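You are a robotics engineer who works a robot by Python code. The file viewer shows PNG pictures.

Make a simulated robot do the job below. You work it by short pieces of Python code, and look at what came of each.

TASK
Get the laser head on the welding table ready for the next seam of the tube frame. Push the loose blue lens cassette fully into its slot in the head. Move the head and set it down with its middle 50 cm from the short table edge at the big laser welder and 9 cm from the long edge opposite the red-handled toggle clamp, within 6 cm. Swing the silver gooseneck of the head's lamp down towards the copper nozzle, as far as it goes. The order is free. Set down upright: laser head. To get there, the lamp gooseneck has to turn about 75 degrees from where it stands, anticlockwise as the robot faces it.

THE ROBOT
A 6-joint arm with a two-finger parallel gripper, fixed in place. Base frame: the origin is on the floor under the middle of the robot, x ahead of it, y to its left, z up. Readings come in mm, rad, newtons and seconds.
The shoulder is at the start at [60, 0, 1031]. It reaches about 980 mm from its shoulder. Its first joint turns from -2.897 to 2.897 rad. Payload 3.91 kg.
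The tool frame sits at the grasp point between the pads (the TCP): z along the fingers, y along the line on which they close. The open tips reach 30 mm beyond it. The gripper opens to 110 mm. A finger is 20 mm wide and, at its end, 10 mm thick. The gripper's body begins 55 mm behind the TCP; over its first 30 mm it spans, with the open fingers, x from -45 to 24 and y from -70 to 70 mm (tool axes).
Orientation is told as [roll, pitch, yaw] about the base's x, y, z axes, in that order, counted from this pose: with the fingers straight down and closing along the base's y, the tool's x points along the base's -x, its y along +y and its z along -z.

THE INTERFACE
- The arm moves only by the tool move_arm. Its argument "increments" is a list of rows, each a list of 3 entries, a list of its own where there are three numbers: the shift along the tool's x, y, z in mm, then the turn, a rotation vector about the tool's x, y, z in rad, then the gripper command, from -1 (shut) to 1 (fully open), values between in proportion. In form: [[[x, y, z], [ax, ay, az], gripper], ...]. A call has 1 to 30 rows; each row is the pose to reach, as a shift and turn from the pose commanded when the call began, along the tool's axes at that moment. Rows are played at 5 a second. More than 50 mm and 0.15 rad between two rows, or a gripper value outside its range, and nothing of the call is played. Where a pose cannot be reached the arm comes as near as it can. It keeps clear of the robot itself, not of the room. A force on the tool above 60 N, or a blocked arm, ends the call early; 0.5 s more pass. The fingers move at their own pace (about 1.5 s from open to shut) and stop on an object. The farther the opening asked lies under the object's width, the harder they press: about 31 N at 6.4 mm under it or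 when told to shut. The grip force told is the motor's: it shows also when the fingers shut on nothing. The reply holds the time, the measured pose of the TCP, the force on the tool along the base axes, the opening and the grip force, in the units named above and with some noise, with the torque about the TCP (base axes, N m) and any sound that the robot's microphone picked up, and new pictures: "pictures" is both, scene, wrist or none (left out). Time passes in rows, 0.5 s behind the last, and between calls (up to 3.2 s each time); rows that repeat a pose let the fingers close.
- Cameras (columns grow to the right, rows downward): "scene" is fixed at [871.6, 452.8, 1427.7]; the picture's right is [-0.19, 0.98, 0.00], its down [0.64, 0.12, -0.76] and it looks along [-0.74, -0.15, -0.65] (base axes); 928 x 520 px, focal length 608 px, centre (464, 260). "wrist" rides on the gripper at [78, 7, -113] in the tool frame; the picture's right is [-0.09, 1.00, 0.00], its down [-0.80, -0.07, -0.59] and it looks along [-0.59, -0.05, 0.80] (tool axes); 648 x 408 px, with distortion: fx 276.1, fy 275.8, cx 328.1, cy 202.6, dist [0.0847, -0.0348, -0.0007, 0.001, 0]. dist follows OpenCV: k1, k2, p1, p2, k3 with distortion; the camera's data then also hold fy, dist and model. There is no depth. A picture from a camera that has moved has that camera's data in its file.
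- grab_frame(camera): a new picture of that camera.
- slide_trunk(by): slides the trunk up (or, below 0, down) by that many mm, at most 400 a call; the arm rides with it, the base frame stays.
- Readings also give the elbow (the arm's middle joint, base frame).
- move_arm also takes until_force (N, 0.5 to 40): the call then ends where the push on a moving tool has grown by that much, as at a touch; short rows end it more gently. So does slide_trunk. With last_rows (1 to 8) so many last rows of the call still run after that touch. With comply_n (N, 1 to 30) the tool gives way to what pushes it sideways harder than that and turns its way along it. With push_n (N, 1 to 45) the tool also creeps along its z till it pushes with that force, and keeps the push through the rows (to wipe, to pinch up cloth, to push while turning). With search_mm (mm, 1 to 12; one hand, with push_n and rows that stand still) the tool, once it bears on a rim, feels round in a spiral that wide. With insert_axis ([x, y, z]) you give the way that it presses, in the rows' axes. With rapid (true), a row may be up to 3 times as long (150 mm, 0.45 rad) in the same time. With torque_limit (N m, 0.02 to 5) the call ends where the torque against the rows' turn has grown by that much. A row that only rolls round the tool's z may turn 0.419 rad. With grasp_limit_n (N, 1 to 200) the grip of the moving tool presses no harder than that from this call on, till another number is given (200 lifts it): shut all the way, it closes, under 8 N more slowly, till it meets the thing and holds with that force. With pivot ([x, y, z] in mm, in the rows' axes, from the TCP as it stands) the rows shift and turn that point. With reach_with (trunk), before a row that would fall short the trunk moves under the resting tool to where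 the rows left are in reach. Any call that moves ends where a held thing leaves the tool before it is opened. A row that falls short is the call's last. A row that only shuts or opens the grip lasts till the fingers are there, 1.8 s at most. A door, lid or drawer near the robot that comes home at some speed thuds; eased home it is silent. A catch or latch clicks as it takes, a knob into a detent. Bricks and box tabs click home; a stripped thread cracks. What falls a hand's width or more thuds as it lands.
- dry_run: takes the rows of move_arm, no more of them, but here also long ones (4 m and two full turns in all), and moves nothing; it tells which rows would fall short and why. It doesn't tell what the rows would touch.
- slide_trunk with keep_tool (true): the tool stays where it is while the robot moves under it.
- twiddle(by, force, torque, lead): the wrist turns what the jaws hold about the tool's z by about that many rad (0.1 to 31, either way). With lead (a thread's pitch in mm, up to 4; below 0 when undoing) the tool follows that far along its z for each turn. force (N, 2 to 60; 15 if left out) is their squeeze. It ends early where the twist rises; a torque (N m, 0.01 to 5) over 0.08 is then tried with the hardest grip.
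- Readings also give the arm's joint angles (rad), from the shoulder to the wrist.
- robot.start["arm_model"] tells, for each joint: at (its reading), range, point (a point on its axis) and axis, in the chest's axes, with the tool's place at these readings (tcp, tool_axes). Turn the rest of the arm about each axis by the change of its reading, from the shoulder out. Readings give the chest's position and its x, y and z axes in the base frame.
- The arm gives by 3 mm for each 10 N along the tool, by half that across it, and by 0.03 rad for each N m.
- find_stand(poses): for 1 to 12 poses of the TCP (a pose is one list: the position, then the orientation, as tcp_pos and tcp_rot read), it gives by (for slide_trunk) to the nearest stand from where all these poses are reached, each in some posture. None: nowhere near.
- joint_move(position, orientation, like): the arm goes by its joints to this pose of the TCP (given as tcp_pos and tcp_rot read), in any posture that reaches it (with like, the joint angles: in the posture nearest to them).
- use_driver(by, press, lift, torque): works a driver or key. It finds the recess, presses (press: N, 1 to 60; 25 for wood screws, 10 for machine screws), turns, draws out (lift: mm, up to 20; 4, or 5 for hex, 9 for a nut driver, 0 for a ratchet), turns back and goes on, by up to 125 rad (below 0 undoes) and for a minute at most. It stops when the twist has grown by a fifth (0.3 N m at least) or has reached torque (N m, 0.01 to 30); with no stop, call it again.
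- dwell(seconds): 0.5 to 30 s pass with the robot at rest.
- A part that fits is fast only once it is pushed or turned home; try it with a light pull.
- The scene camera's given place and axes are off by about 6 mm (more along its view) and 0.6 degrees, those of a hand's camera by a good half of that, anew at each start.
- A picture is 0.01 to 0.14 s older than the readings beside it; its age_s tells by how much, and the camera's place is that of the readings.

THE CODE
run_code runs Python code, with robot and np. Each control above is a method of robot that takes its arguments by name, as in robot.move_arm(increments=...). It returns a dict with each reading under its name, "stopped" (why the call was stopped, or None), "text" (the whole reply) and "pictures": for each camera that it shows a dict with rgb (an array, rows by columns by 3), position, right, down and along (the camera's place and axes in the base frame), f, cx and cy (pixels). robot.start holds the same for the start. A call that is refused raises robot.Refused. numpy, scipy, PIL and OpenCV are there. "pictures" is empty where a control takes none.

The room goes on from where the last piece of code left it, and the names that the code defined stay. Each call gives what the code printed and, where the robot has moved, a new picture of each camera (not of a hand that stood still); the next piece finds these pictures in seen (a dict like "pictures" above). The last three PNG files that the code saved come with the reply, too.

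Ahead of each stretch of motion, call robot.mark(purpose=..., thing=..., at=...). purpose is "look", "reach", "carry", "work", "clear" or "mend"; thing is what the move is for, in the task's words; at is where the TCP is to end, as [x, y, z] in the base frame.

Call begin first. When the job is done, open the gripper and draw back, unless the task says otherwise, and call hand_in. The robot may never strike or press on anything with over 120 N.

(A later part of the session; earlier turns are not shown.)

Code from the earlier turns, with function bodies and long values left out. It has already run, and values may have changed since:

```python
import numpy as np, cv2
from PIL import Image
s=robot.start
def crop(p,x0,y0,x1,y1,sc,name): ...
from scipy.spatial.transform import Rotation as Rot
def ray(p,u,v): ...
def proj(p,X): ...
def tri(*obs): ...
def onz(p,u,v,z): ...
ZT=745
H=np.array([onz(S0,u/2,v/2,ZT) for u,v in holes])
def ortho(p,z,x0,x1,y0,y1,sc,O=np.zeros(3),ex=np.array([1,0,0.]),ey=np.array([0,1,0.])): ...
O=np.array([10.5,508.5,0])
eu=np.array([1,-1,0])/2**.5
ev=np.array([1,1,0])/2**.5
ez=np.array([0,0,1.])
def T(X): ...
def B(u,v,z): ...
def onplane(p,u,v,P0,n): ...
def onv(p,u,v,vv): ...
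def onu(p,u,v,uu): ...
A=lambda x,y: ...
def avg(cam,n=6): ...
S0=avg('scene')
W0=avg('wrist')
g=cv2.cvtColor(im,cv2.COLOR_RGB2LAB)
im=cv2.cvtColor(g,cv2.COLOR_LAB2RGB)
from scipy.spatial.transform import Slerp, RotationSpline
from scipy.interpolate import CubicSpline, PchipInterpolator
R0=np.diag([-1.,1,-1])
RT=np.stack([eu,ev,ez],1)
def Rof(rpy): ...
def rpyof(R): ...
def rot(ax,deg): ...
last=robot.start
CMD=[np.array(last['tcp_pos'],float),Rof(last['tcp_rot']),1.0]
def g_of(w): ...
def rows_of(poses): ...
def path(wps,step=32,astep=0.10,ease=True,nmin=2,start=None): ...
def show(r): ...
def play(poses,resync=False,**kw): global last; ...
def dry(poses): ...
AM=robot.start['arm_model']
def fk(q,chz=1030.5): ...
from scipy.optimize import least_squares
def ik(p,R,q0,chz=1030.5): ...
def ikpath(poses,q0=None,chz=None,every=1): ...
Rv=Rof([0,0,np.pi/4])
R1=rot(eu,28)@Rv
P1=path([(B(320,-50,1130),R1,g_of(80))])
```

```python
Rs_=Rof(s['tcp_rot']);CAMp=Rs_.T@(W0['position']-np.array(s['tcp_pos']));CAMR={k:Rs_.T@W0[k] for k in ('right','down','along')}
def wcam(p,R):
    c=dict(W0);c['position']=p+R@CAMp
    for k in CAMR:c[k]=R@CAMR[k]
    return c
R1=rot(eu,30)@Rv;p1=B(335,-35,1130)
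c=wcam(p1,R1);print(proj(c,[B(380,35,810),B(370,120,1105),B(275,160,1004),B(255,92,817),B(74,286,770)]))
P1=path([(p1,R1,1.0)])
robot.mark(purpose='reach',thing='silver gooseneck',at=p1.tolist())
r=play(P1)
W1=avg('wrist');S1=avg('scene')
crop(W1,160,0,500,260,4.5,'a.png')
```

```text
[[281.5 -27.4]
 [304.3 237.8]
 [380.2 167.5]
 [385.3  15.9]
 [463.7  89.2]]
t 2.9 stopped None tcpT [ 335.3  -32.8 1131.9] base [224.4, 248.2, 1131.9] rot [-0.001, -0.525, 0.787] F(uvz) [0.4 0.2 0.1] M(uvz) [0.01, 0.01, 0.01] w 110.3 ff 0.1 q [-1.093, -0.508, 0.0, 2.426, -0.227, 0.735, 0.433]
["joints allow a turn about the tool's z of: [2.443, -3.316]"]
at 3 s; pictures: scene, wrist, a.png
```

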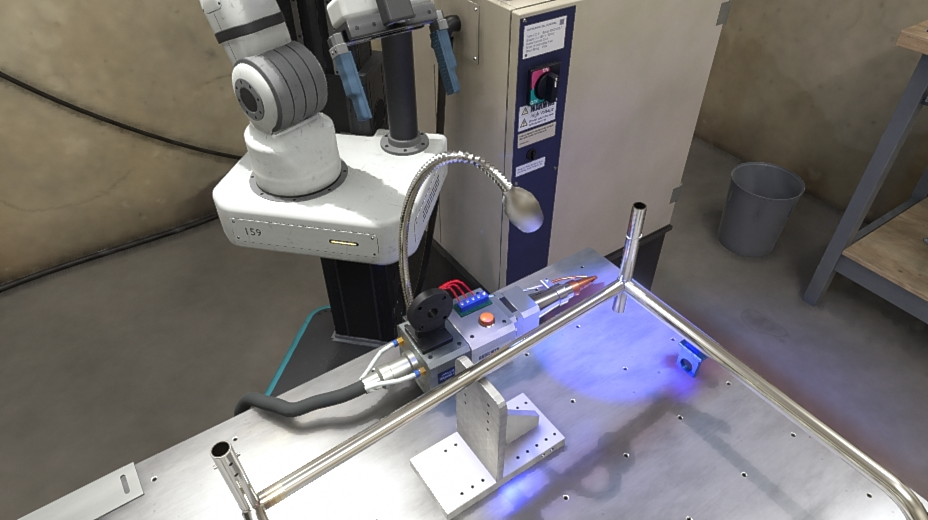

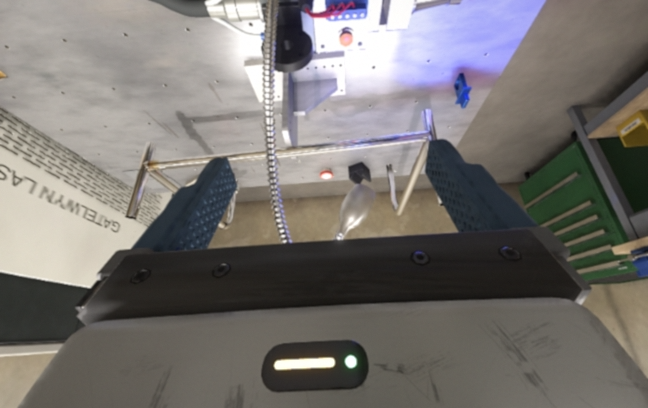

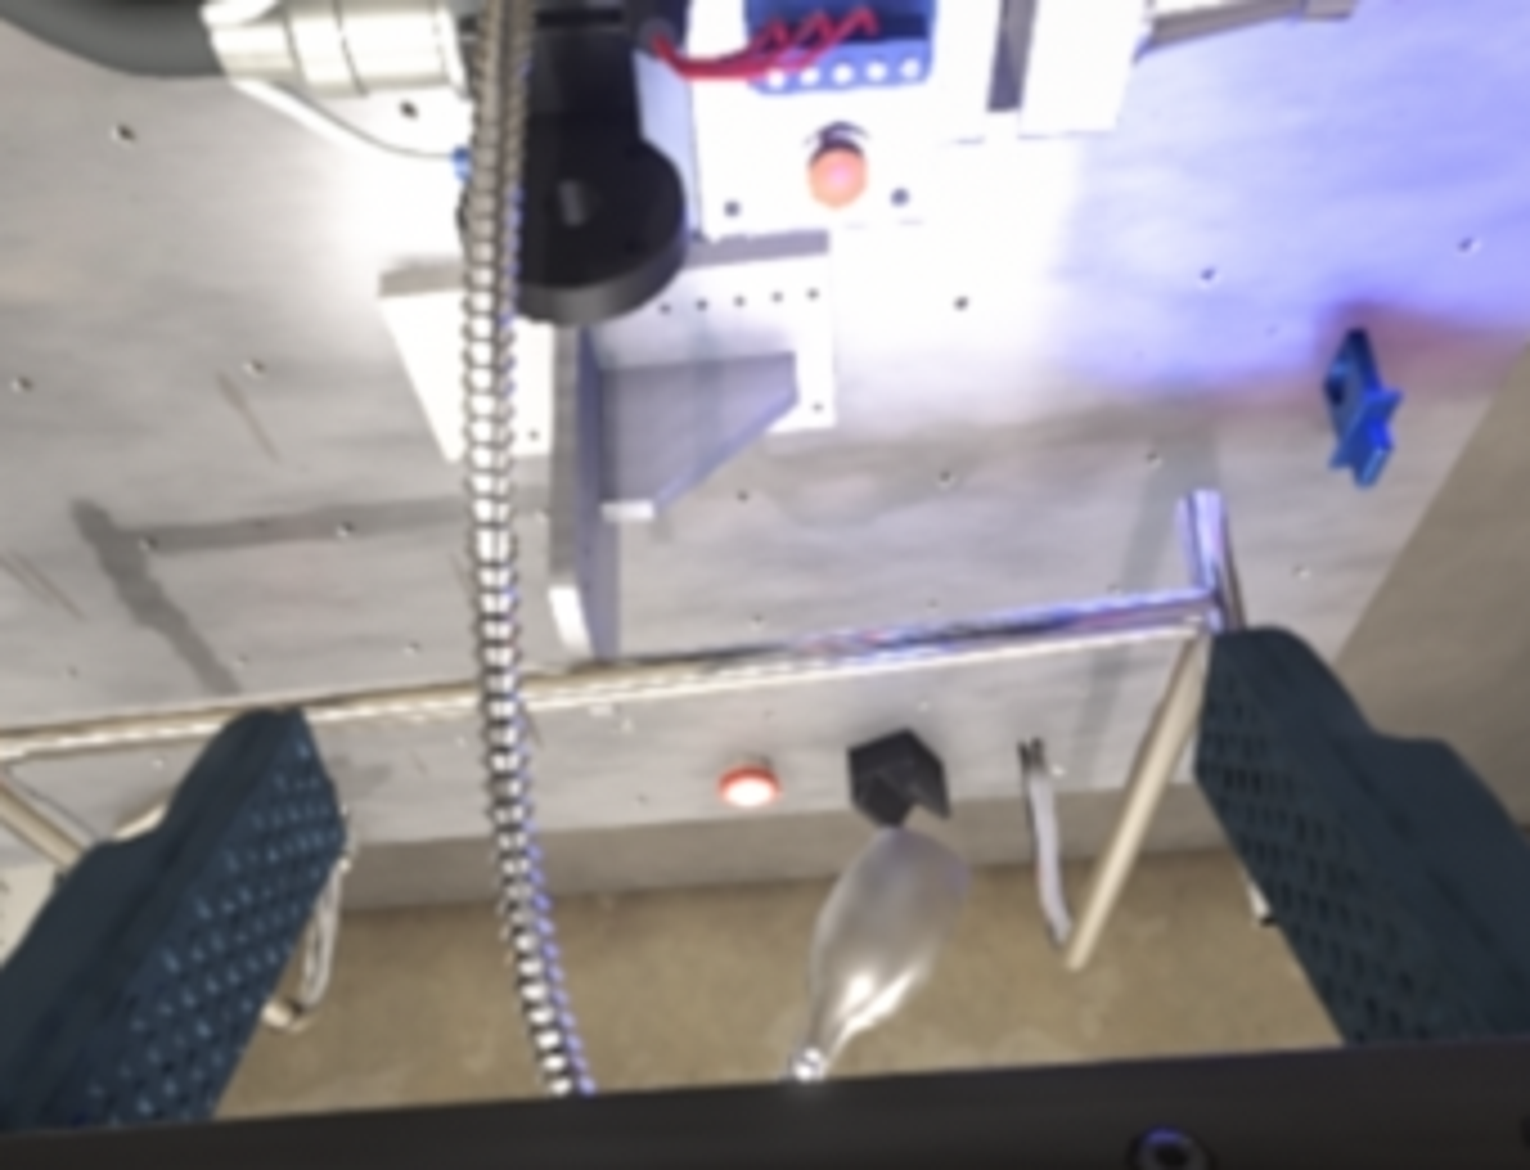

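```python
Image.fromarray(W1['rgb'][:300]).rotate(180).resize((1944,900),Image.BICUBIC).save('a.png')
crop(W1,0,40,260,260,6,'b.png')
print([T(onz(W1,u,v,745)) for u,v in [(0,108),(60,140),(120,172),(160,193),(240,188),(400,177),(540,10),(470,128)]])
Aw=lambda x,y:(160+x/4.5,y/4.5)
def tT(*o):
    X,e=tri(*o);return T(X),e
print('lamp neck',tT((W1,*Aw(808,1052)),(S1,*A(675,240))))
print('lamp end',tT((W1,*Aw(932,845)),(S1,*A(775,385))))
print('button',tT((W1,*Aw(837,178)),(S1,*A(588,750))))
print('disc',tT((W1,*Aw(574,203)),(S1,*A(370,733))))
print('corner',tT((W1,*Aw(1215,608)),(S1,625,285)))
print('screw1',tT((W1,*Aw(732,208)),(S1,*A(528,826))))
print('screw2',tT((W1,*Aw(900,197)),(S1,*A(656,765))))
print('cass',tT((W1,*Aw(1372,465)),(S1,692,348)))
gw=[Aw(*q) for q in [(505,0),(497,150),(491,300),(489,450),(494,600),(507,750),(528,900),(552,1020),(572,1090)]]
gs=np.array([A(*q) for q in [(290,730),(278,670),(262,560),(256,470),(259,390),(272,310),(300,230),(345,165),(400,125),(450,109),(500,111),(580,150),(675,240)]])
gsi=CubicSpline(np.arange(len(gs)),gs)(np.linspace(0,9.5,300))
for q in gw:
    res=[tri((W1,*q),(S1,*g)) for g in gsi];e=[np.abs(x[1]).sum() for x in res];i=np.argmin(e);print(T(res[i][0]),res[i][1],gsi[i])
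```

```text
[array([1014.9,  260. ,  745. ]), array([995.3, 372.3, 745. ]), array([971.9, 529.5, 745. ]), array([949.1, 676.4, 745. ]), array([675. , 679.6, 745. ]), array([126.7, 684.1, 745. ]), array([ -1. , 163.7, 745. ]), array([ -7.4, 449.4, 745. ])]
lamp neck (array([ 332.2,  177.8, 1087.4]), [[0.9, 0.6], [-1.1, 0.9]])
lamp end (array([ 292.6,  176.9, 1025.6]), [[0.1, 0.1], [-0.2, 0.1]])
button (array([304.8, 110.8, 832.4]), [[1.9, 0.8], [-1.9, 0.8]])
disc (array([378.4,  88.1, 863.4]), [[3.6, 1.3], [-3.5, 0.9]])
corner (array([178.3, 225.7, 916. ]), [[0.4, 0.3], [-0.6, 0.5]])
screw1 (array([337.5, 122.4, 825.3]), [[1.9, 0.8], [-2.1, 0.7]])
screw2 (array([285.2, 124.2, 825.4]), [[1.5, 0.7], [-1.5, 0.7]])
cass (array([ 81.3, 288. , 801.7]), [[-2.1, -1.2], [2.5, -2.2]])
[386.9  45.4 847. ] [[4.2, 1.6], [-3.4, 0.6]] [410.9 305.6]
[395.   64.4 872.3] [[2.6, 0.9], [-2.3, 0.4]] [410.5 303. ]
[406.2  93.4 888.8] [[0.8, 0.2], [-0.8, 0.2]] [412.1 311.1]
[400.5  75.5 959.4] [[-0.0, -0.0], [0.0, 0.0]] [404.4 258.5]
[ 398.4   77.5 1002.6] [[-0.0, -0.0], [0.0, 0.0]] [404.5 230. ]
[ 396.5   86.2 1038. ] [[-0.0, -0.0], [0.0, 0.0]] [407.9 207.7]
[ 394.2   99.9 1069.9] [[-0.1, -0.1], [0.1, -0.0]] [414.5 188.6]
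[ 391.3  114.9 1094.2] [[-0.0, -0.0], [0.0, 0.0]] [423.3 174.5]
[ 388.8  126.3 1107.9] [[-0.1, -0.1], [0.1, -0.0]] [430.8 167.1]
at 3 s; pictures: a.png, b.png
```

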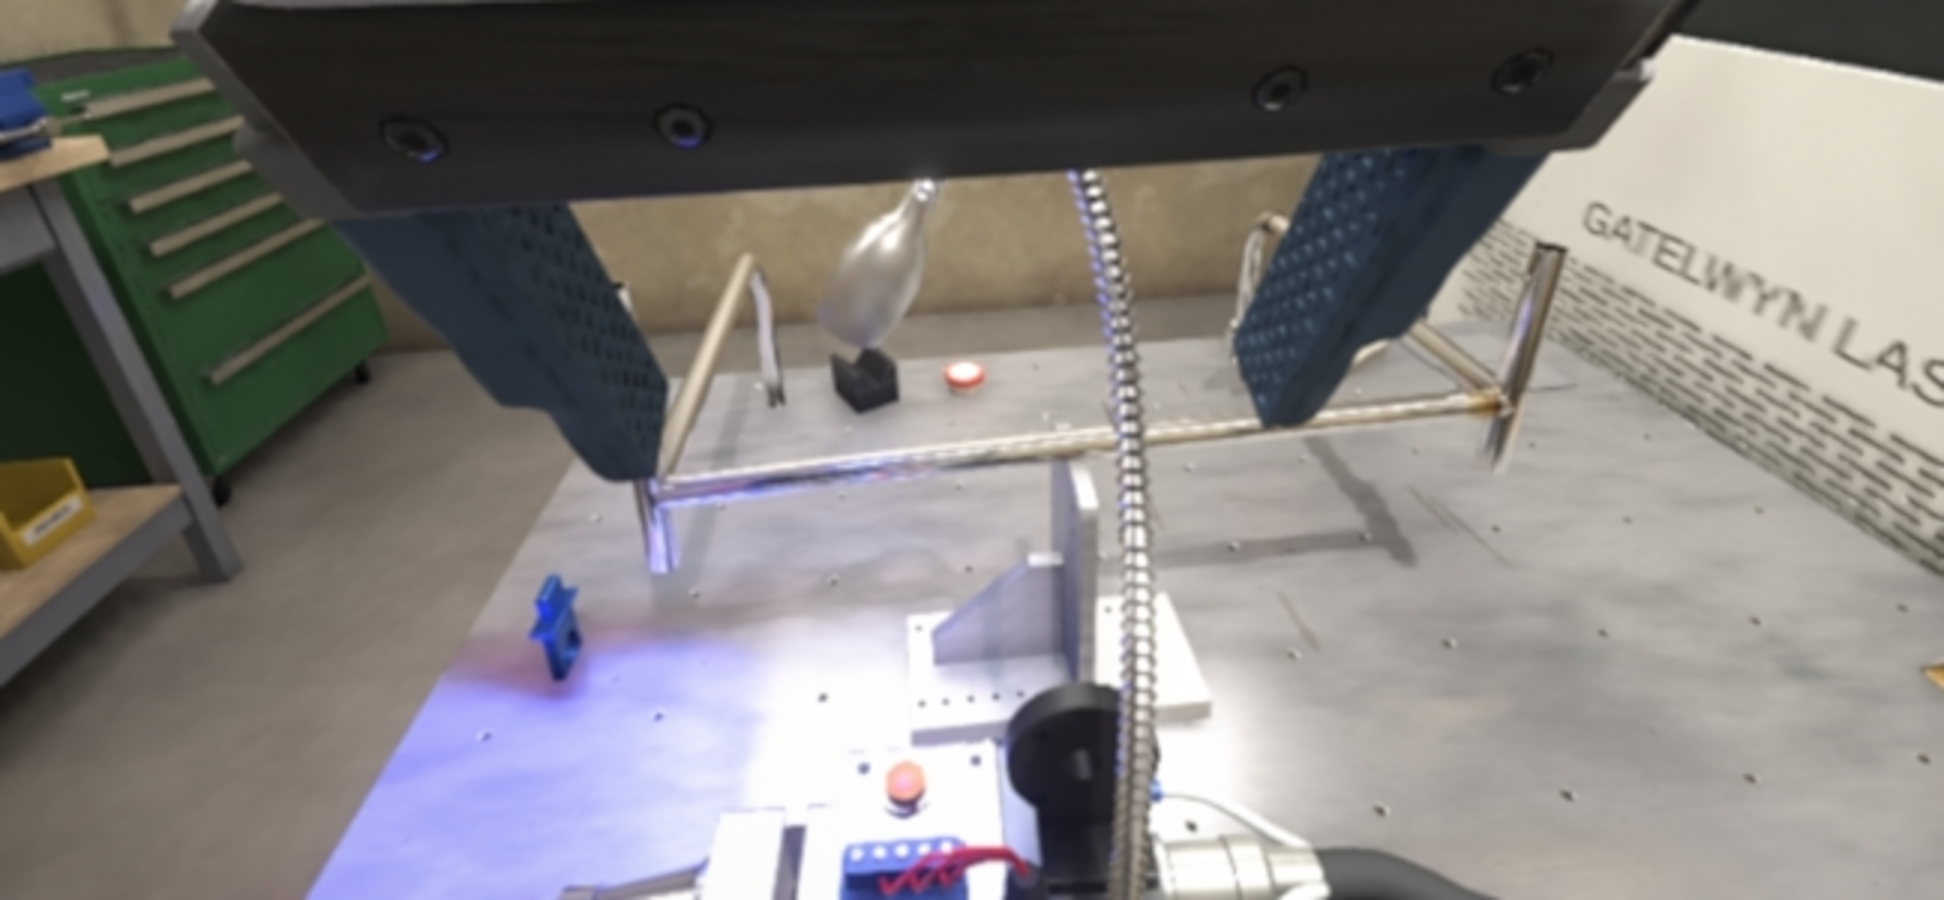

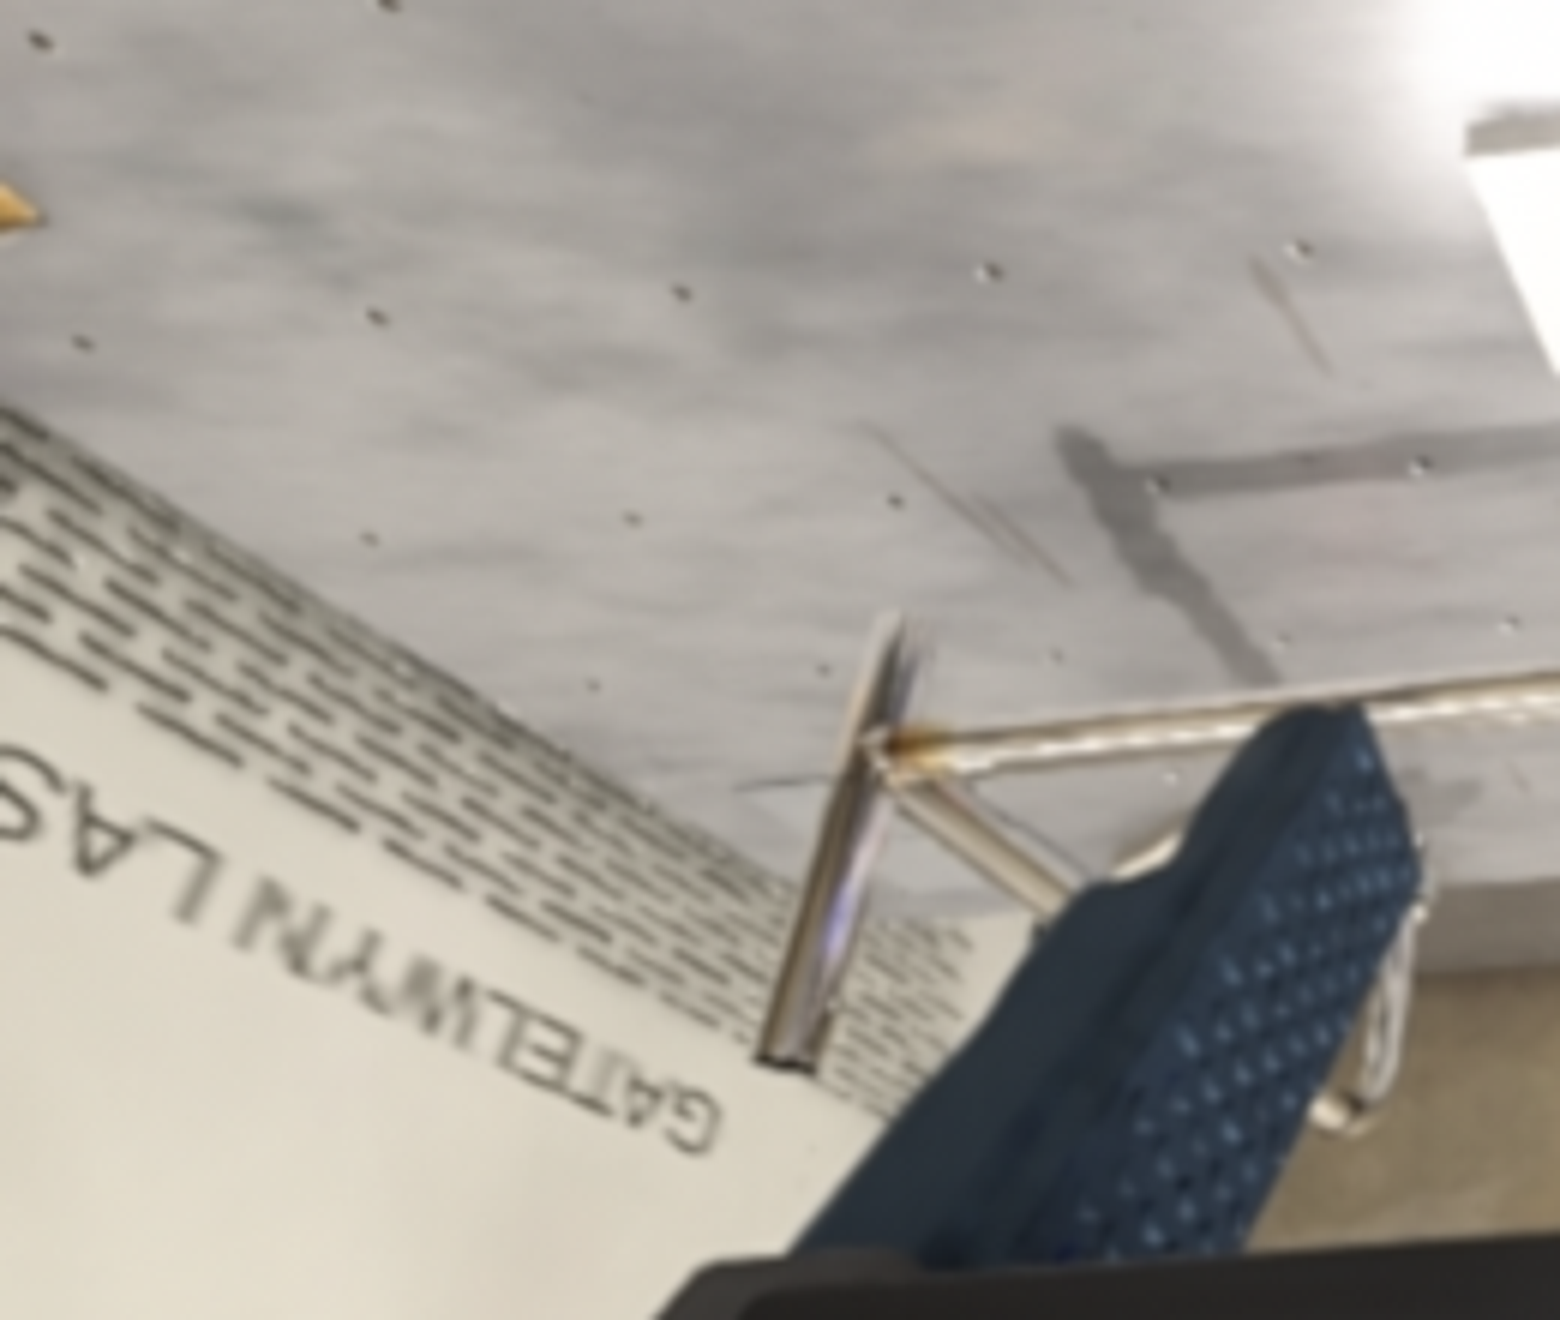

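```python
def findholes(p,rad=6,thr=8,draw=None,G=None):
    g=cv2.cvtColor(p['rgb'],cv2.COLOR_RGB2GRAY).astype(np.float32)
    d=cv2.medianBlur(g.astype(np.uint8),9).astype(np.float32)-cv2.GaussianBlur(g,(0,0),0.6)
    out=[]
    for i in range(10):
        for j in range(7):
            X=B(46+100*i,37+100*j,745) if G is None else G(i,j)
            if (X-p['position'])@p['along']<0.55*np.linalg.norm(X-p['position']): continue
            u,v=proj(p,X);u=int(u);v=int(v)
            if not(rad+2<u<g.shape[1]-rad-3 and rad+2<v<g.shape[0]-rad-3): continue
            w=d[v-rad:v+rad+1,u-rad:u+rad+1];k=np.unravel_index(w.argmax(),w.shape);m=w.max()
            if m<thr or (w>m*.5).sum()>14 or g[v-rad:v+rad+1,u-rad:u+rad+1].mean()<100: continue
            y,x=v-rad+k[0],u-rad+k[1]
            bg=cv2.medianBlur(g.astype(np.uint8),9)[y-4:y+5,x-4:x+5]
            if bg.size==0 or np.ptp(bg)>25: continue
            ww=np.clip(d[y-2:y+3,x-2:x+3]-m*.3,0,None);yy,xx=np.mgrid[y-2:y+3,x-2:x+3]
            out.append((i,j,(ww*xx).sum()/ww.sum()+.5,(ww*yy).sum()/ww.sum()+.5))
    if draw:
        im=cv2.resize(p['rgb'],None,fx=2,fy=2,interpolation=cv2.INTER_CUBIC)
        for i,j,u,v in out: cv2.circle(im,(int(u*2),int(v*2)),8,(255,0,0),1);cv2.putText(im,f'{i},{j}',(int(u*2)+8,int(v*2)),0,.45,(255,0,0),1)
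        Image.fromarray(im).save(draw)
    return out
hS=findholes(S0,draw='a.png');hW0=findholes(W0,draw='b.png');hW1=findholes(W1,draw='c.png')
for p,h in((S0,hS),(W0,hW0),(W1,hW1)):
    print([(i,j,np.round(np.array([u,v])-proj(p,B(46+100*i,37+100*j,745)),1).tolist()) for i,j,u,v in h])
print([T(onz(W1,u/6,40+v/6,745)) for u,v in [(82,343),(370,538),(594,686),(377,317),(680,293),(0,400),(400,635),(800,885)]])
```

```text
[(0, 0, [-0.7, 0.8]), (0, 2, [-0.7, 0.3]), (0, 3, [-0.8, -0.3]), (0, 4, [-1.0, -0.8]), (0, 5, [-0.9, -1.4]), (1, 1, [-0.8, 0.7]), (1, 2, [-0.6, 0.1]), (2, 1, [-0.5, 0.5]), (2, 2, [-0.4, 0.2]), (2, 3, [-0.6, -0.3]), (6, 0, [1.5, 0.9]), (7, 0, [2.5, 0.6])]
[(0, 0, [-3.7, 1.5]), (1, 2, [-2.1, 1.7]), (2, 0, [-3.2, 1.4])]
[(0, 2, [-1.3, -1.0]), (0, 4, [-1.5, -0.4]), (2, 2, [-2.5, -0.4]), (2, 3, [-1.9, -0.7]), (3, 3, [-2.5, 0.1]), (3, 4, [-0.1, 7.0]), (3, 5, [-1.9, 0.3]), (4, 6, [-1.1, 0.2]), (5, 1, [-5.5, -1.2]), (5, 2, [-3.4, -0.3]), (5, 4, [-2.2, -0.1]), (6, 1, [-6.3, -0.9]), (6, 2, [-4.2, -0.1]), (7, 1, [-6.8, -0.3]), (7, 2, [-5.4, 0.1]), (7, 3, [-4.1, 0.4]), (7, 4, [-2.6, 0.7]), (8, 1, [-7.2, -0.1]), (8, 2, [-5.5, 0.4]), (8, 3, [-4.2, 0.5]), (9, 2, [-5.8, 0.5]), (9, 3, [-4.8, 0.6]), (9, 4, [-3.7, 0.6])]
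[array([958. , 236.6, 745. ]), array([957.5, 337.6, 745. ]), array([956.8, 438.8, 745. ]), array([856.8, 236.5, 745. ]), array([756.3, 236. , 745. ]), array([1010.9,  256.6,  745. ]), array([1001.2,  395.6,  745. ]), array([1003.5,  626.2,  745. ])]
at 3 s; pictures: a.png, b.png, c.png
```

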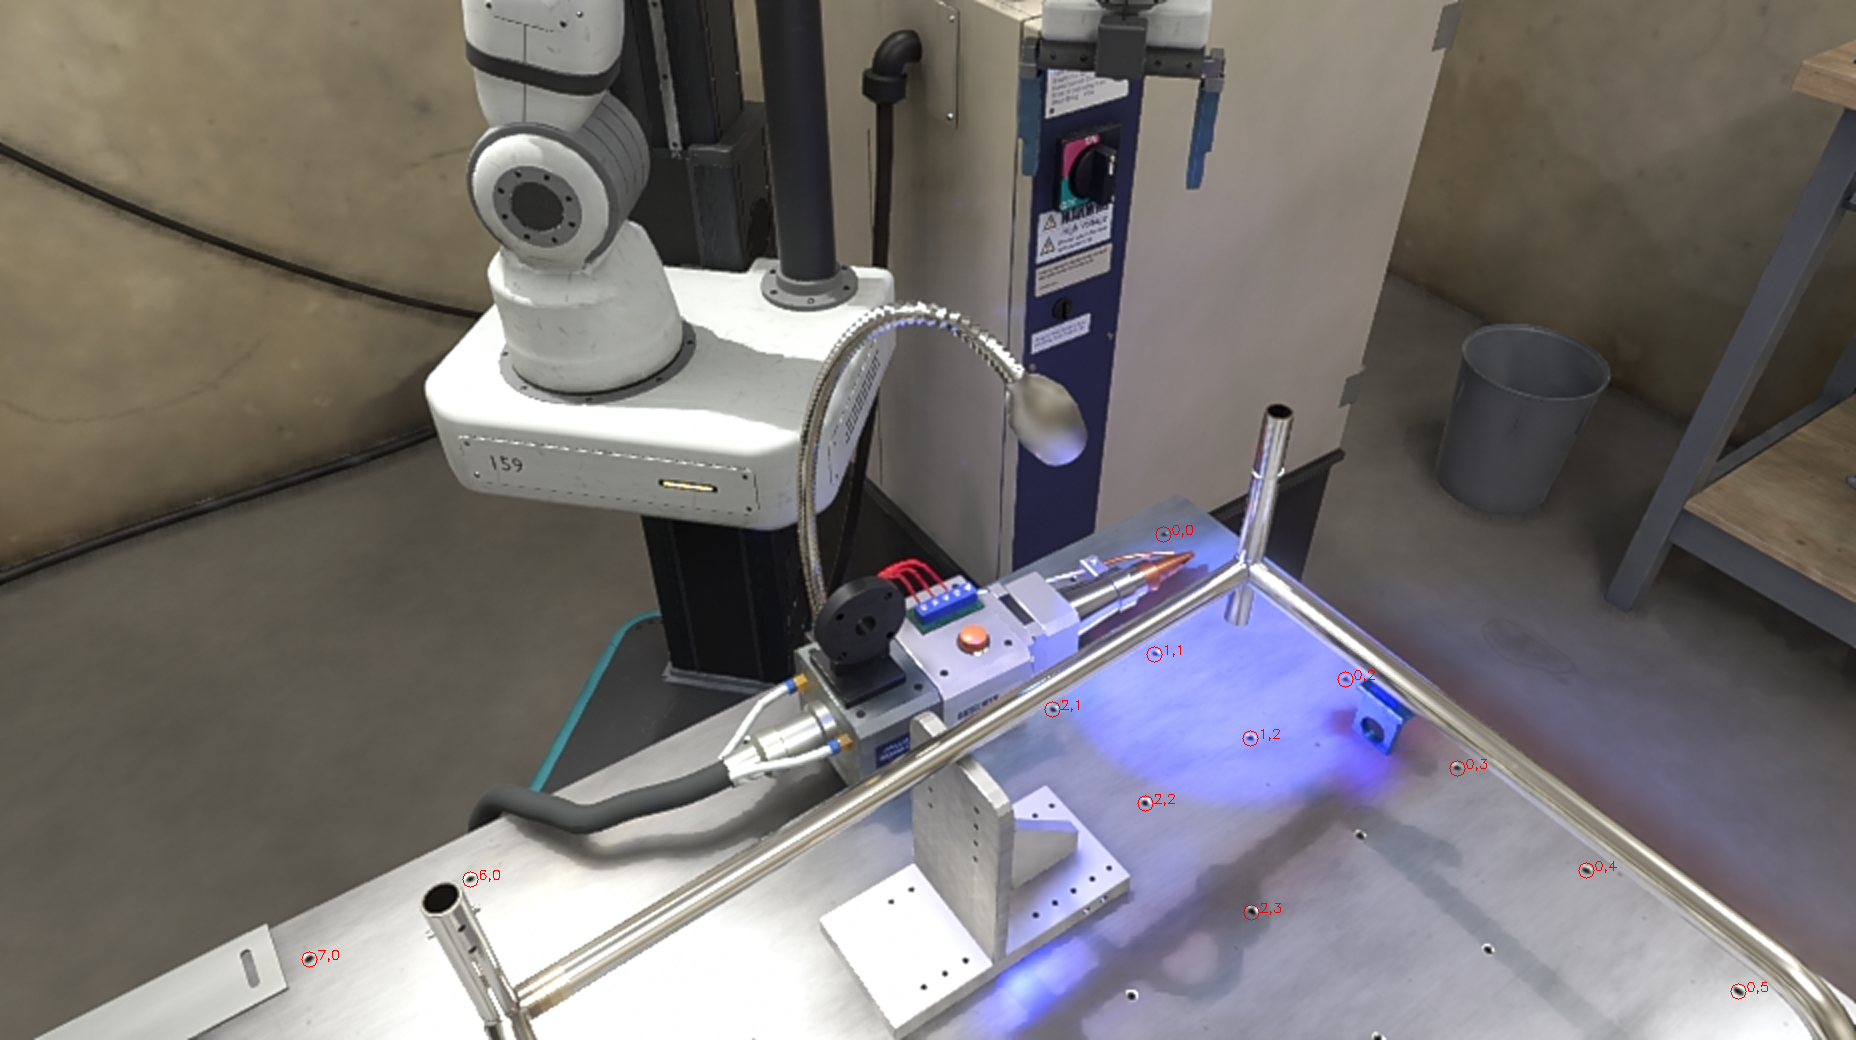

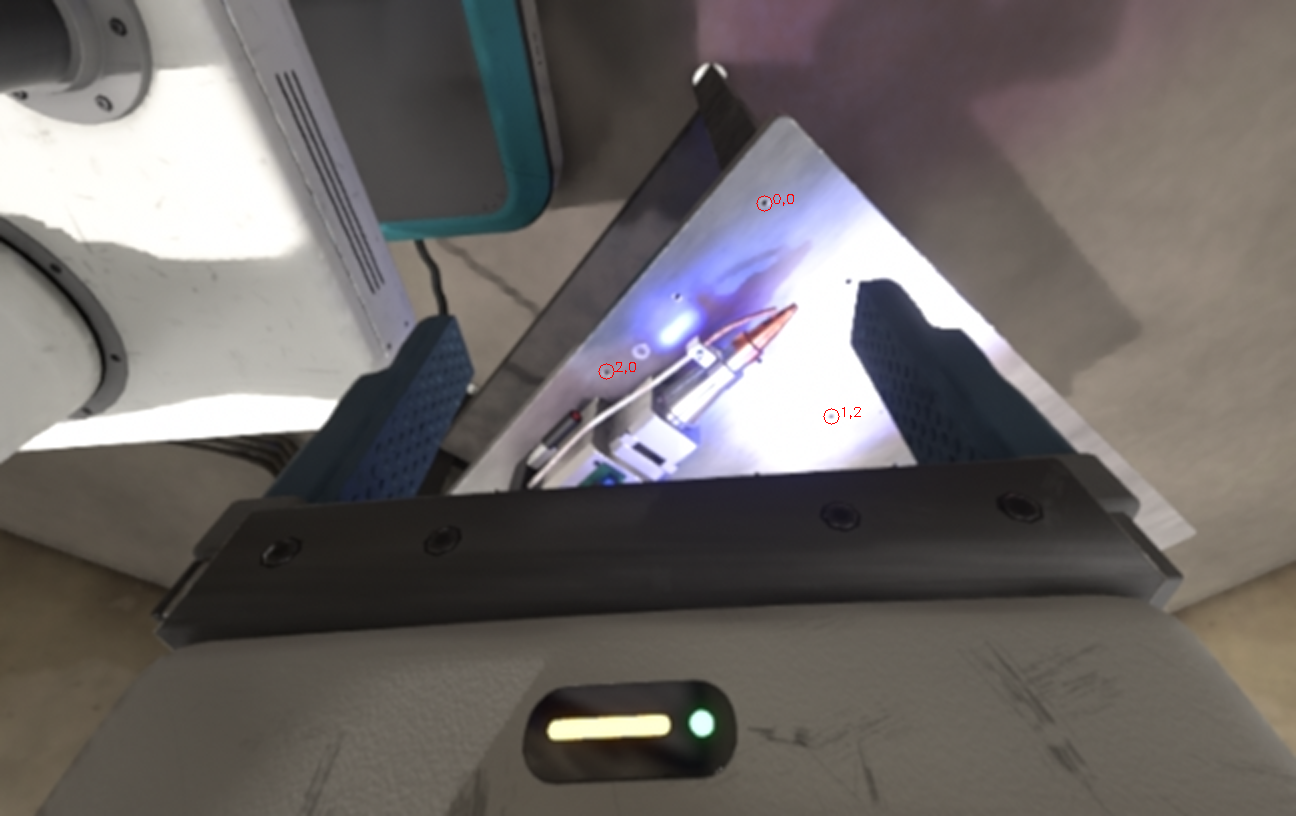

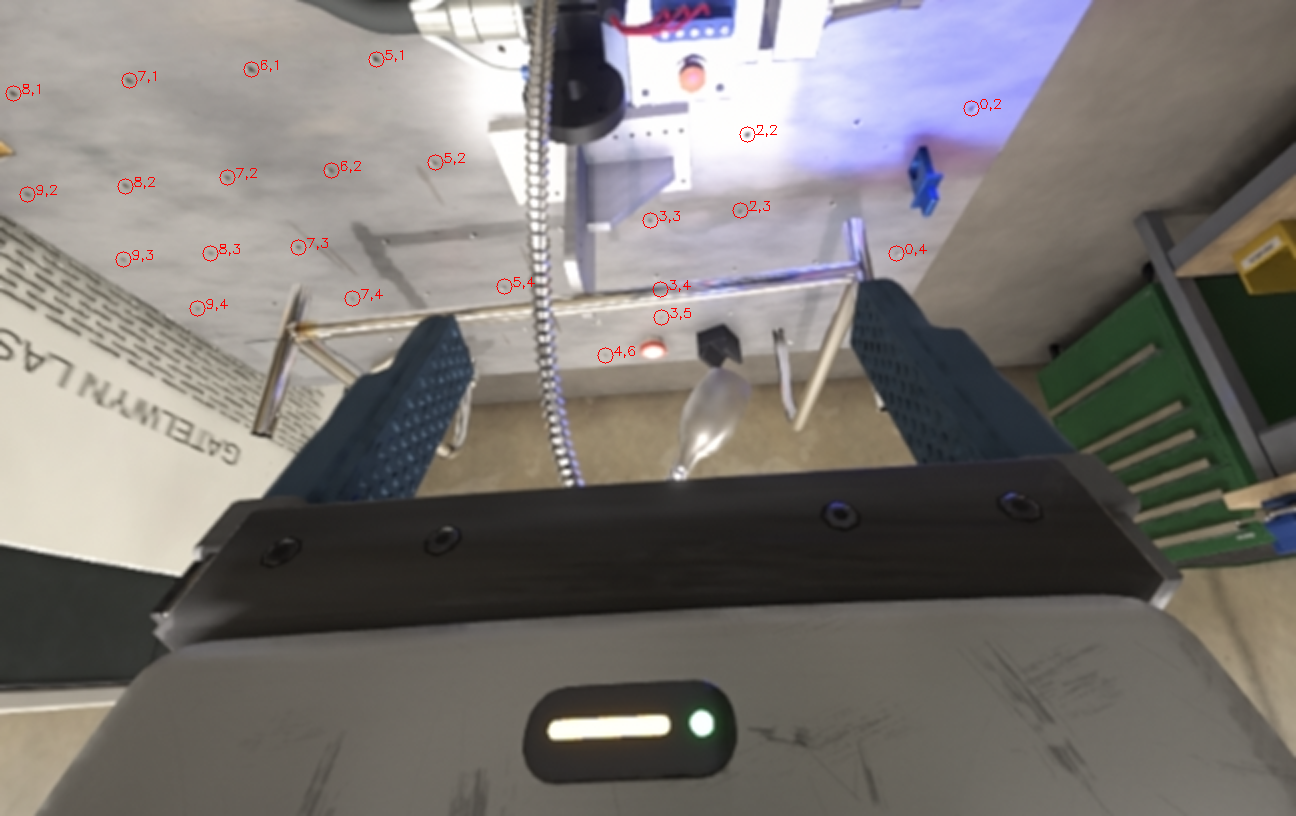

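```python
hW1=[h for h in hW1 if h[:2]!=(3,4)]
hW0+=[(1,0,220+593/5,40+541/5),(0,1,220+1021/5,40+503/5)]
hS+=[(1,3,680,417.7),(1,4,744,475),(3,3,566,498)]
VIEWS=[(W0,hW0),(W1,hW1)]
def adj(p,d):
    M=np.stack([p['right'],p['down'],p['along']],1);U_,_,V_=np.linalg.svd(M);M=U_@V_
    q=dict(p);q['position']=p['position']+M@d[:3];M2=M@Rot.from_rotvec(d[3:6]).as_matrix()
    q['right'],q['down'],q['along']=M2.T;return q
def grid(x,i,j):
    c,s_=np.cos(x[3]),np.sin(x[3]);return B(46+x[0]+100*(c*i-s_*j),37+x[1]+100*(s_*i+c*j),745+x[2])
def bundle():
    def f(x):
        r=[]
        sc=adj(S0,x[4:10]);r+=list(((proj(sc,[grid(x,i,j) for i,j,_,_ in hS])-np.array(hS)[:,2:])/.4).ravel())
        for k,(p,h) in enumerate(VIEWS):
            w=adj(p,x[10:16]+x[16+6*k:22+6*k]);r+=list(((proj(w,[grid(x,i,j) for i,j,_,_ in h])-np.array(h)[:,2:])/.4).ravel())
            r+=list(x[16+6*k:22+6*k]/np.array([.3,.3,.3,.001,.001,.001]))
        r+=list(x[4:10]/np.array([4,4,7,.007,.007,.007]))+list(x[10:16]/np.array([2.2,2.2,3.5,.004,.004,.004]))
        return np.array(r)
    o=least_squares(f,np.zeros(16+6*len(VIEWS)),loss='soft_l1',x_scale='jac');x=o.x
    sd=np.sqrt(np.diag(np.linalg.inv(o.jac.T@o.jac)))
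    print('cost',o.cost,len(o.fun),'\n',np.round(x[:16],4).tolist(),'\n',np.round(sd[:16],4).tolist());return x
XC=bundle()
cS=lambda p:adj(p,XC[4:10]);cW=lambda p:adj(p,XC[10:16])
w1,s1,w0=cW(W1),cS(S1),cW(W0)
print('lamp neck',tT((w1,*Aw(808,1052)),(s1,*A(675,240))))
print('lamp end',tT((w1,*Aw(932,845)),(s1,*A(775,385))))
print('button',tT((w1,*Aw(837,178)),(s1,*A(588,750))))
print('disc',tT((w1,*Aw(574,203)),(s1,*A(370,733))))
print('corner',tT((w1,*Aw(1215,608)),(s1,625,285)))
print('corner2',tT((w1,872/6,40+755/6),(s1,256,503)))
print('post2 top',tT((w1,785/6,40+1062/6),(s1,221,449)))
print('screw1',tT((w1,*Aw(732,208)),(s1,*A(528,826))))
print('screw2',tT((w1,*Aw(900,197)),(s1,*A(656,765))))
print('cass',tT((w1,*Aw(1372,465)),(s1,692,348)))
print('tip',tT((s1,596.75,277.5),(w0,397.6,153)))
print('slot',tT((s1,508,304.5),(w0,324.2,227)))
for q in gw:
    res=[tri((w1,*q),(s1,*g)) for g in gsi];e=[np.abs(x[1]).sum() for x in res];i=np.argmin(e);print(T(res[i][0]),res[i][1],gsi[i])
print([T(onz(w1,u/6,40+v/6,745+XC[2])) for u,v in [(82,343),(0,400),(400,635),(800,885)]],[T(onz(w1,u,v,745+XC[2])) for u,v in [(540,10),(470,128),(400,177)]],[T(onz(w0,220+u/5,40+v/5,745+XC[2])) for u,v in [(835,102),(400,620),(50,1010),(890,105),(1100,335),(1290,535)]])
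```

```text
cost 11.546644857312582 108 
 [4.8629, -3.4458, 3.0199, 0.0008, -1.8512, -0.012, -7.1393, 0.0047, -0.004, 0.0037, 0.042, -0.386, 1.7101, -0.0008, 0.0002, 0.0016] 
 [1.5291, 1.2099, 2.2148, 0.0028, 2.7773, 2.1929, 1.9629, 0.002, 0.0026, 0.0022, 1.6308, 1.7963, 1.8957, 0.0019, 0.0026, 0.0017]
lamp neck (array([ 332.2,  172.3, 1088.7]), [[0.8, 0.5], [-0.9, 0.7]])
lamp end (array([ 293.5,  172.5, 1027.6]), [[-0.1, -0.1], [0.1, -0.1]])
button (array([306.6, 107.8, 836.5]), [[0.4, 0.2], [-0.4, 0.2]])
disc (array([379.7,  85. , 867.1]), [[1.5, 0.5], [-1.4, 0.3]])
corner (array([180.1, 222.8, 918.6]), [[0.3, 0.2], [-0.3, 0.3]])
corner2 (array([658.3, 243.1, 921.1]), [[1.3, -0.1], [-2.1, -0.2]])
post2 top (array([ 664. ,  245.1, 1014. ]), [[0.4, -0.1], [-0.7, -0.1]])
screw1 (array([339.1, 119.3, 829.1]), [[0.3, 0.1], [-0.3, 0.1]])
screw2 (array([287.1, 121.2, 829.5]), [[0.2, 0.1], [-0.2, 0.1]])
cass (array([ 83.9, 285.5, 804.7]), [[-2.4, -1.3], [2.9, -2.6]])
tip (array([ 84.5,  96.1, 788.5]), [[-0.5, 0.0], [0.5, -0.0]])
slot (array([255.7,  89.2, 818.4]), [[-0.3, -0.1], [0.2, -0.0]])
[388.2  42.2 852.1] [[1.4, 0.5], [-1.1, 0.2]] [410.8 305. ]
[397.7  65.7 869.9] [[0.0, 0.0], [-0.0, 0.0]] [411.6 308.8]
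[391.7  46.6 945.5] [[-0.0, -0.0], [0.0, -0.0]] [404.2 255. ]
[393.   53.8 981.5] [[-0.0, -0.0], [0.0, -0.0]] [404.2 235.6]
[ 393.6   63.5 1014. ] [[-0.1, -0.0], [0.1, -0.0]] [405.9 218. ]
[ 392.9   75.3 1044.8] [[-0.1, -0.0], [0.1, -0.0]] [409.9 200.6]
[ 391.    90.3 1074.2] [[0.1, 0.0], [-0.1, 0.0]] [416.9 183.9]
[ 389.1  106.7 1096.6] [[-0.1, -0.0], [0.1, -0.0]] [425.3 172.2]
[ 386.9  118.5 1109.7] [[-0.1, -0.0], [0.1, -0.1]] [432.6 165.8]
[array([951. , 233.9, 748. ]), array([1003.3,  253.7,  748. ]), array([993.9, 391.4, 748. ]), array([996.6, 619.9, 748. ])] [array([  0.9, 163.3, 748. ]), array([ -5.5, 447.2, 748. ]), array([127.8, 680.3, 748. ])] [array([  9.3,  -1.7, 748. ]), array([217.3,   1. , 748. ]), array([467.6,  -0.8, 748. ]), array([  0.2,  10.7, 748. ]), array([  1.4, 108.1, 748. ]), array([  2.2, 211.3, 748. ])]
at 3 s; pictures: none, as the robot has not moved
```

```python
R2=rot(eu,25)@Rv;p2=B(393,-20,1040)
c=wcam(p2,R2);print(proj(c,[B(388,35,810),B(388,35,770),B(393,78,1050),B(300,35,800)]))
P2=path([(p2,R2,g_of(80))]);ikpath(P2,every=10);dry(P2)
```

```text
[[328.4  30.3]
 [327.1   8.1]
 [337.3 267.8]
 [412.8  14.5]]
0 [ 339.8  -33.8 1122.5] [-1.07, -0.51, -0.0, 2.45, -0.21, 0.71, 0.41] wrist [ 339.8 -135.  1300.7] elbow [ -17.2 -141.8 1398.8]
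5 [ 393.  -20. 1040.] [-0.8, -0.34, 0.0, 2.56, -0.01, 0.48, 0.02] wrist [ 393.  -106.7 1225.8] elbow [  -9.   -71.4 1420.1]
every row is in reach
at 3 s; pictures: scene, wrist
```

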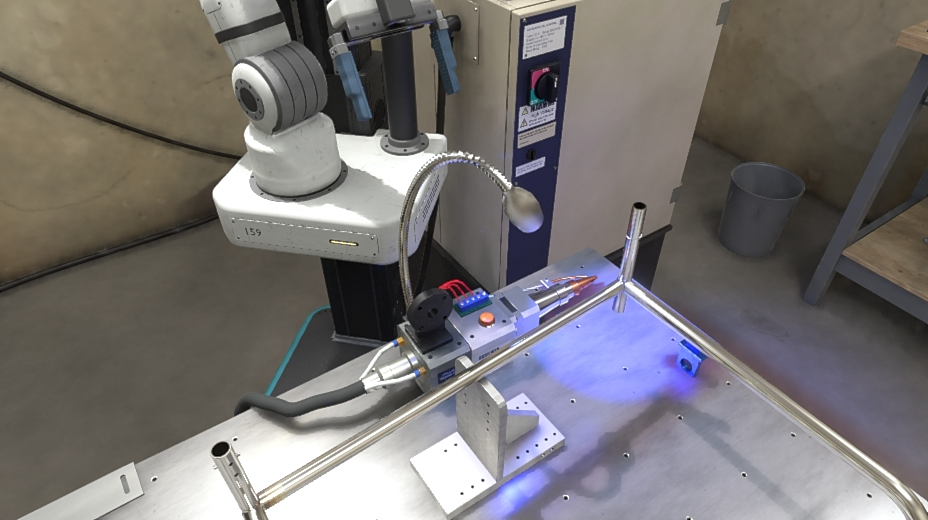

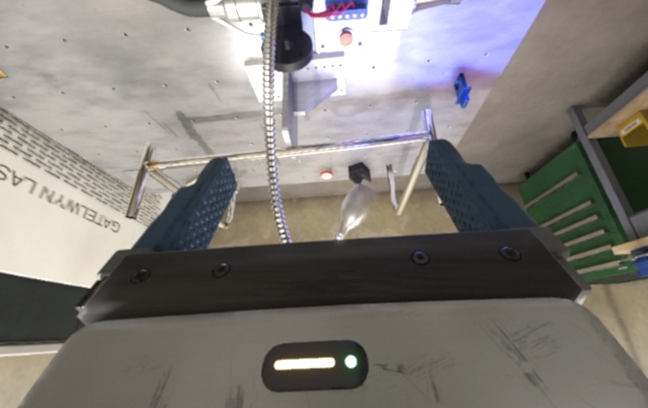

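```python
HG=B(388,40,815);G0=B(393,74,1050)
def swing(th,roll,pitch=40):
    Rr=rot(ev,-th);return HG+Rr@(G0-HG),rot(ev,-roll)@rot(eu,pitch)@Rv
for chz in (1030,940,850):
    print('chest',chz)
    q=ikpath([(*swing(t,t*.8),0) for t in (0,15,30,45,60,75,80)],chz=chz)
    q=ikpath([(B(75,286,830),Rv,0),(B(255,90,860),Rv,0),(B(380,86,880),Rv,0),(B(560,86,880),Rv,0)],q0=q,chz=chz)
```

```text
chest 1030
0 [ 393.   74. 1050.] [-0.79, -0.17, -0.0, 2.49, -0.04, 0.13, 0.05] wrist [ 393.   -57.8 1207. ] elbow [  39.2  -22.1 1430.8]
1 [ 332.    74.  1043.3] [-1.13, -0.11, -0.0, 2.46, -1.21, 0.4, 1.32] wrist [ 299.4  -57.8 1196.9] elbow [  58.3   -4.8 1431.9]
2 [ 274.8   74.  1021. ] [-1.39, 0.06, 0.0, 2.4, -1.3, 0.7, 1.51] wrist [ 211.   -57.8 1164.5] elbow [  71.2   59.5 1427.2]
3 [225.4  74.  984.7] [-1.56, 0.28, 0.0, 2.3, -1.31, 0.93, 1.58] wrist [ 133.1  -57.8 1111.8] elbow [  61.5  144.4 1404.7]
4 [187.   74.  936.8] [-1.67, 0.51, -0.0, 2.19, -1.29, 1.1, 1.6] wrist [  70.3  -57.8 1042. ] elbow [  38.   226.8 1360.5]
5 [162.3  74.  880.7] [-1.73, 0.75, 0.0, 2.06, -1.28, 1.25, 1.58] wrist [ 26.3 -57.8 959.2] elbow [  12.8  295.6 1297.1]
6 [157.4  74.  860.7] [-1.74, 0.83, 0.0, 2.02, -1.27, 1.3, 1.58] wrist [ 16.3 -57.8 929.6] elbow [   5.6  314.8 1272.8]
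0 [ 75. 286. 830.] [-1.27, 1.02, -0.0, 1.14, -0.0, 0.99, 0.48] wrist [  75.   285.9 1035. ] elbow [ 167.5  343.2 1207.7]
1 [255.  90. 860.] [-1.11, 0.49, 0.0, 2.13, -0.0, 0.52, 0.33] wrist [ 255.    89.9 1065. ] elbow [ 157.7  196.4 1366.3]
2 [380.  86. 880.] [-0.82, 0.4, 0.0, 2.21, -0.0, 0.53, 0.04] wrist [ 380.    85.9 1085. ] elbow [ 189.5  138.5 1384.1]
3 [560.  86. 880.] [-0.4, 0.45, 0.0, 2.11, -0.0, 0.58, -0.38] wrist [ 559.9   85.9 1085. ] elbow [ 251.6   81.1 1373.7]
chest 940
0 [ 393.   74. 1050.] [-0.79, -0.3, 0.0, 2.32, -0.01, 0.42, 0.02] wrist [ 393.   -57.8 1207. ] elbow [   2.2  -59.7 1333.3]
1 [ 332.    74.  1043.3] [-1.13, -0.25, 0.0, 2.31, -0.74, 0.58, 0.8] wrist [ 299.4  -57.8 1196.9] elbow [  34.3  -55.5 1337.3]
2 [ 274.8   74.  1021. ] [-1.39, -0.1, -0.0, 2.27, -1.02, 0.82, 1.13] wrist [ 211.   -57.8 1164.5] elbow [  59.7   -3.1 1341.9]
3 [225.4  74.  984.7] [-1.56, 0.1, -0.0, 2.22, -1.14, 1.02, 1.28] wrist [ 133.1  -57.8 1111.8] elbow [  60.9   75.7 1334.5]
4 [187.   74.  936.8] [-1.67, 0.32, -0.0, 2.15, -1.19, 1.18, 1.36] wrist [  70.3  -57.8 1041.9] elbow [  44.5  159.5 1308.2]
5 [162.3  74.  880.7] [-1.73, 0.55, -0.0, 2.08, -1.22, 1.31, 1.4] wrist [ 26.3 -57.8 959.2] elbow [  22.2  236.2 1262.3]
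6 [157.4  74.  860.7] [-1.74, 0.62, -0.0, 2.05, -1.23, 1.36, 1.41] wrist [ 16.3 -57.8 929.6] elbow [  15.2  259.1 1243.2]
0 [ 75. 286. 830.] [-1.27, 0.91, -0.0, 1.1, -0.0, 1.14, 0.48] wrist [  75.   285.9 1035. ] elbow [ 161.   322.2 1156.7]
1 [255.  90. 860.] [-1.11, 0.31, -0.0, 2.08, -0.0, 0.75, 0.33] wrist [ 255.    89.9 1065. ] elbow [ 130.1  140.7 1309.6]
2 [380.  86. 880.] [-0.82, 0.22, 0.0, 2.14, -0.0, 0.78, 0.04] wrist [ 380.    85.9 1085. ] elbow [ 145.    90.5 1322.1]
3 [560.  86. 880.] [-0.4, 0.29, -0.0, 2.05, -0.0, 0.81, -0.38] wrist [ 559.9   85.9 1085. ] elbow [ 197.2   57.8 1313.2]
chest 850
0 [ 393.   74. 1050.] [-0.79, -0.35, 0.0, 2.11, -0.01, 0.69, 0.01] wrist [ 393.   -57.8 1207. ] elbow [ -12.3  -74.5 1238.4]
1 [ 332.    74.  1043.3] [-1.13, -0.31, -0.0, 2.1, -0.54, 0.79, 0.55] wrist [ 299.4  -57.8 1196.8] elbow [  23.8  -77.8 1242.8]
2 [ 274.8   74.  1021. ] [-1.39, -0.19, 0.0, 2.09, -0.85, 0.97, 0.85] wrist [ 211.   -57.8 1164.5] elbow [  53.4  -37.5 1250.1]
3 [225.4  74.  984.7] [-1.56, -0.02, -0.0, 2.08, -1.01, 1.14, 1.02] wrist [ 133.1  -57.8 1111.7] elbow [  60.4   28.6 1250.8]
4 [187.   74.  936.8] [-1.67, 0.17, -0.0, 2.06, -1.11, 1.28, 1.12] wrist [  70.3  -57.8 1041.9] elbow [  50.   103.4 1238. ]
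5 [162.3  74.  880.7] [-1.73, 0.37, 0.0, 2.04, -1.18, 1.39, 1.19] wrist [ 26.3 -57.8 959.2] elbow [  31.7  177.1 1209.2]
6 [157.4  74.  860.7] [-1.74, 0.44, 0.0, 2.03, -1.2, 1.43, 1.21] wrist [ 16.3 -57.8 929.6] elbow [  25.3  200.4 1196.1]
0 [ 75. 286. 830.] [-1.27, 0.84, -0.0, 0.99, -0.0, 1.32, 0.48] wrist [  75.   285.9 1035. ] elbow [ 156.1  306.6 1090.4]
1 [255.  90. 860.] [-1.11, 0.18, -0.0, 1.97, -0.0, 0.99, 0.33] wrist [ 255.    89.9 1065. ] elbow [ 108.2   96.2 1237. ]
2 [380.  86. 880.] [-0.82, 0.09, 0.0, 2.02, -0.0, 1.02, 0.04] wrist [ 380.    85.9 1085. ] elbow [ 111.4   54.4 1244.8]
3 [560.  86. 880.] [-0.4, 0.17, -0.0, 1.93, -0.0, 1.04, -0.38] wrist [ 559.9   85.9 1085. ] elbow [ 155.6   40.  1238.2]
at 3 s; pictures: none, as the robot has not moved
```

```python
robot.mark(purpose='reach',thing='silver gooseneck',at=(CMD[0]+[0,0,-110]).tolist())
last=robot.slide_trunk(by=-110);show(last);CMD[0]=CMD[0]+[0,0,-110]
W2=avg('wrist');S2=avg('scene')
Image.fromarray(W2['rgb'][:150,160:560]).rotate(180).resize((2000,750),Image.BICUBIC).save('a.png')
Image.fromarray(W2['rgb'][:300]).rotate(180).resize((1944,900),Image.BICUBIC).save('b.png')
print(last['chest position'])
```

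```text
t 4.8 stopped None tcpT [ 333.6  -33.4 1021.7] base [222.8, 249.0, 1021.7] rot [-0.002, -0.524, 0.788] F(uvz) [ 0.2  0.2 -0.3] M(uvz) [0.01, -0.03, 0.03] w 110.3 ff 0.1 q [-1.096, -0.51, 0.0, 2.426, -0.23, 0.737, 0.442]
[-0.7, 0.5, 921.1]
at 5 s; pictures: scene, wrist, a.png, b.png
```

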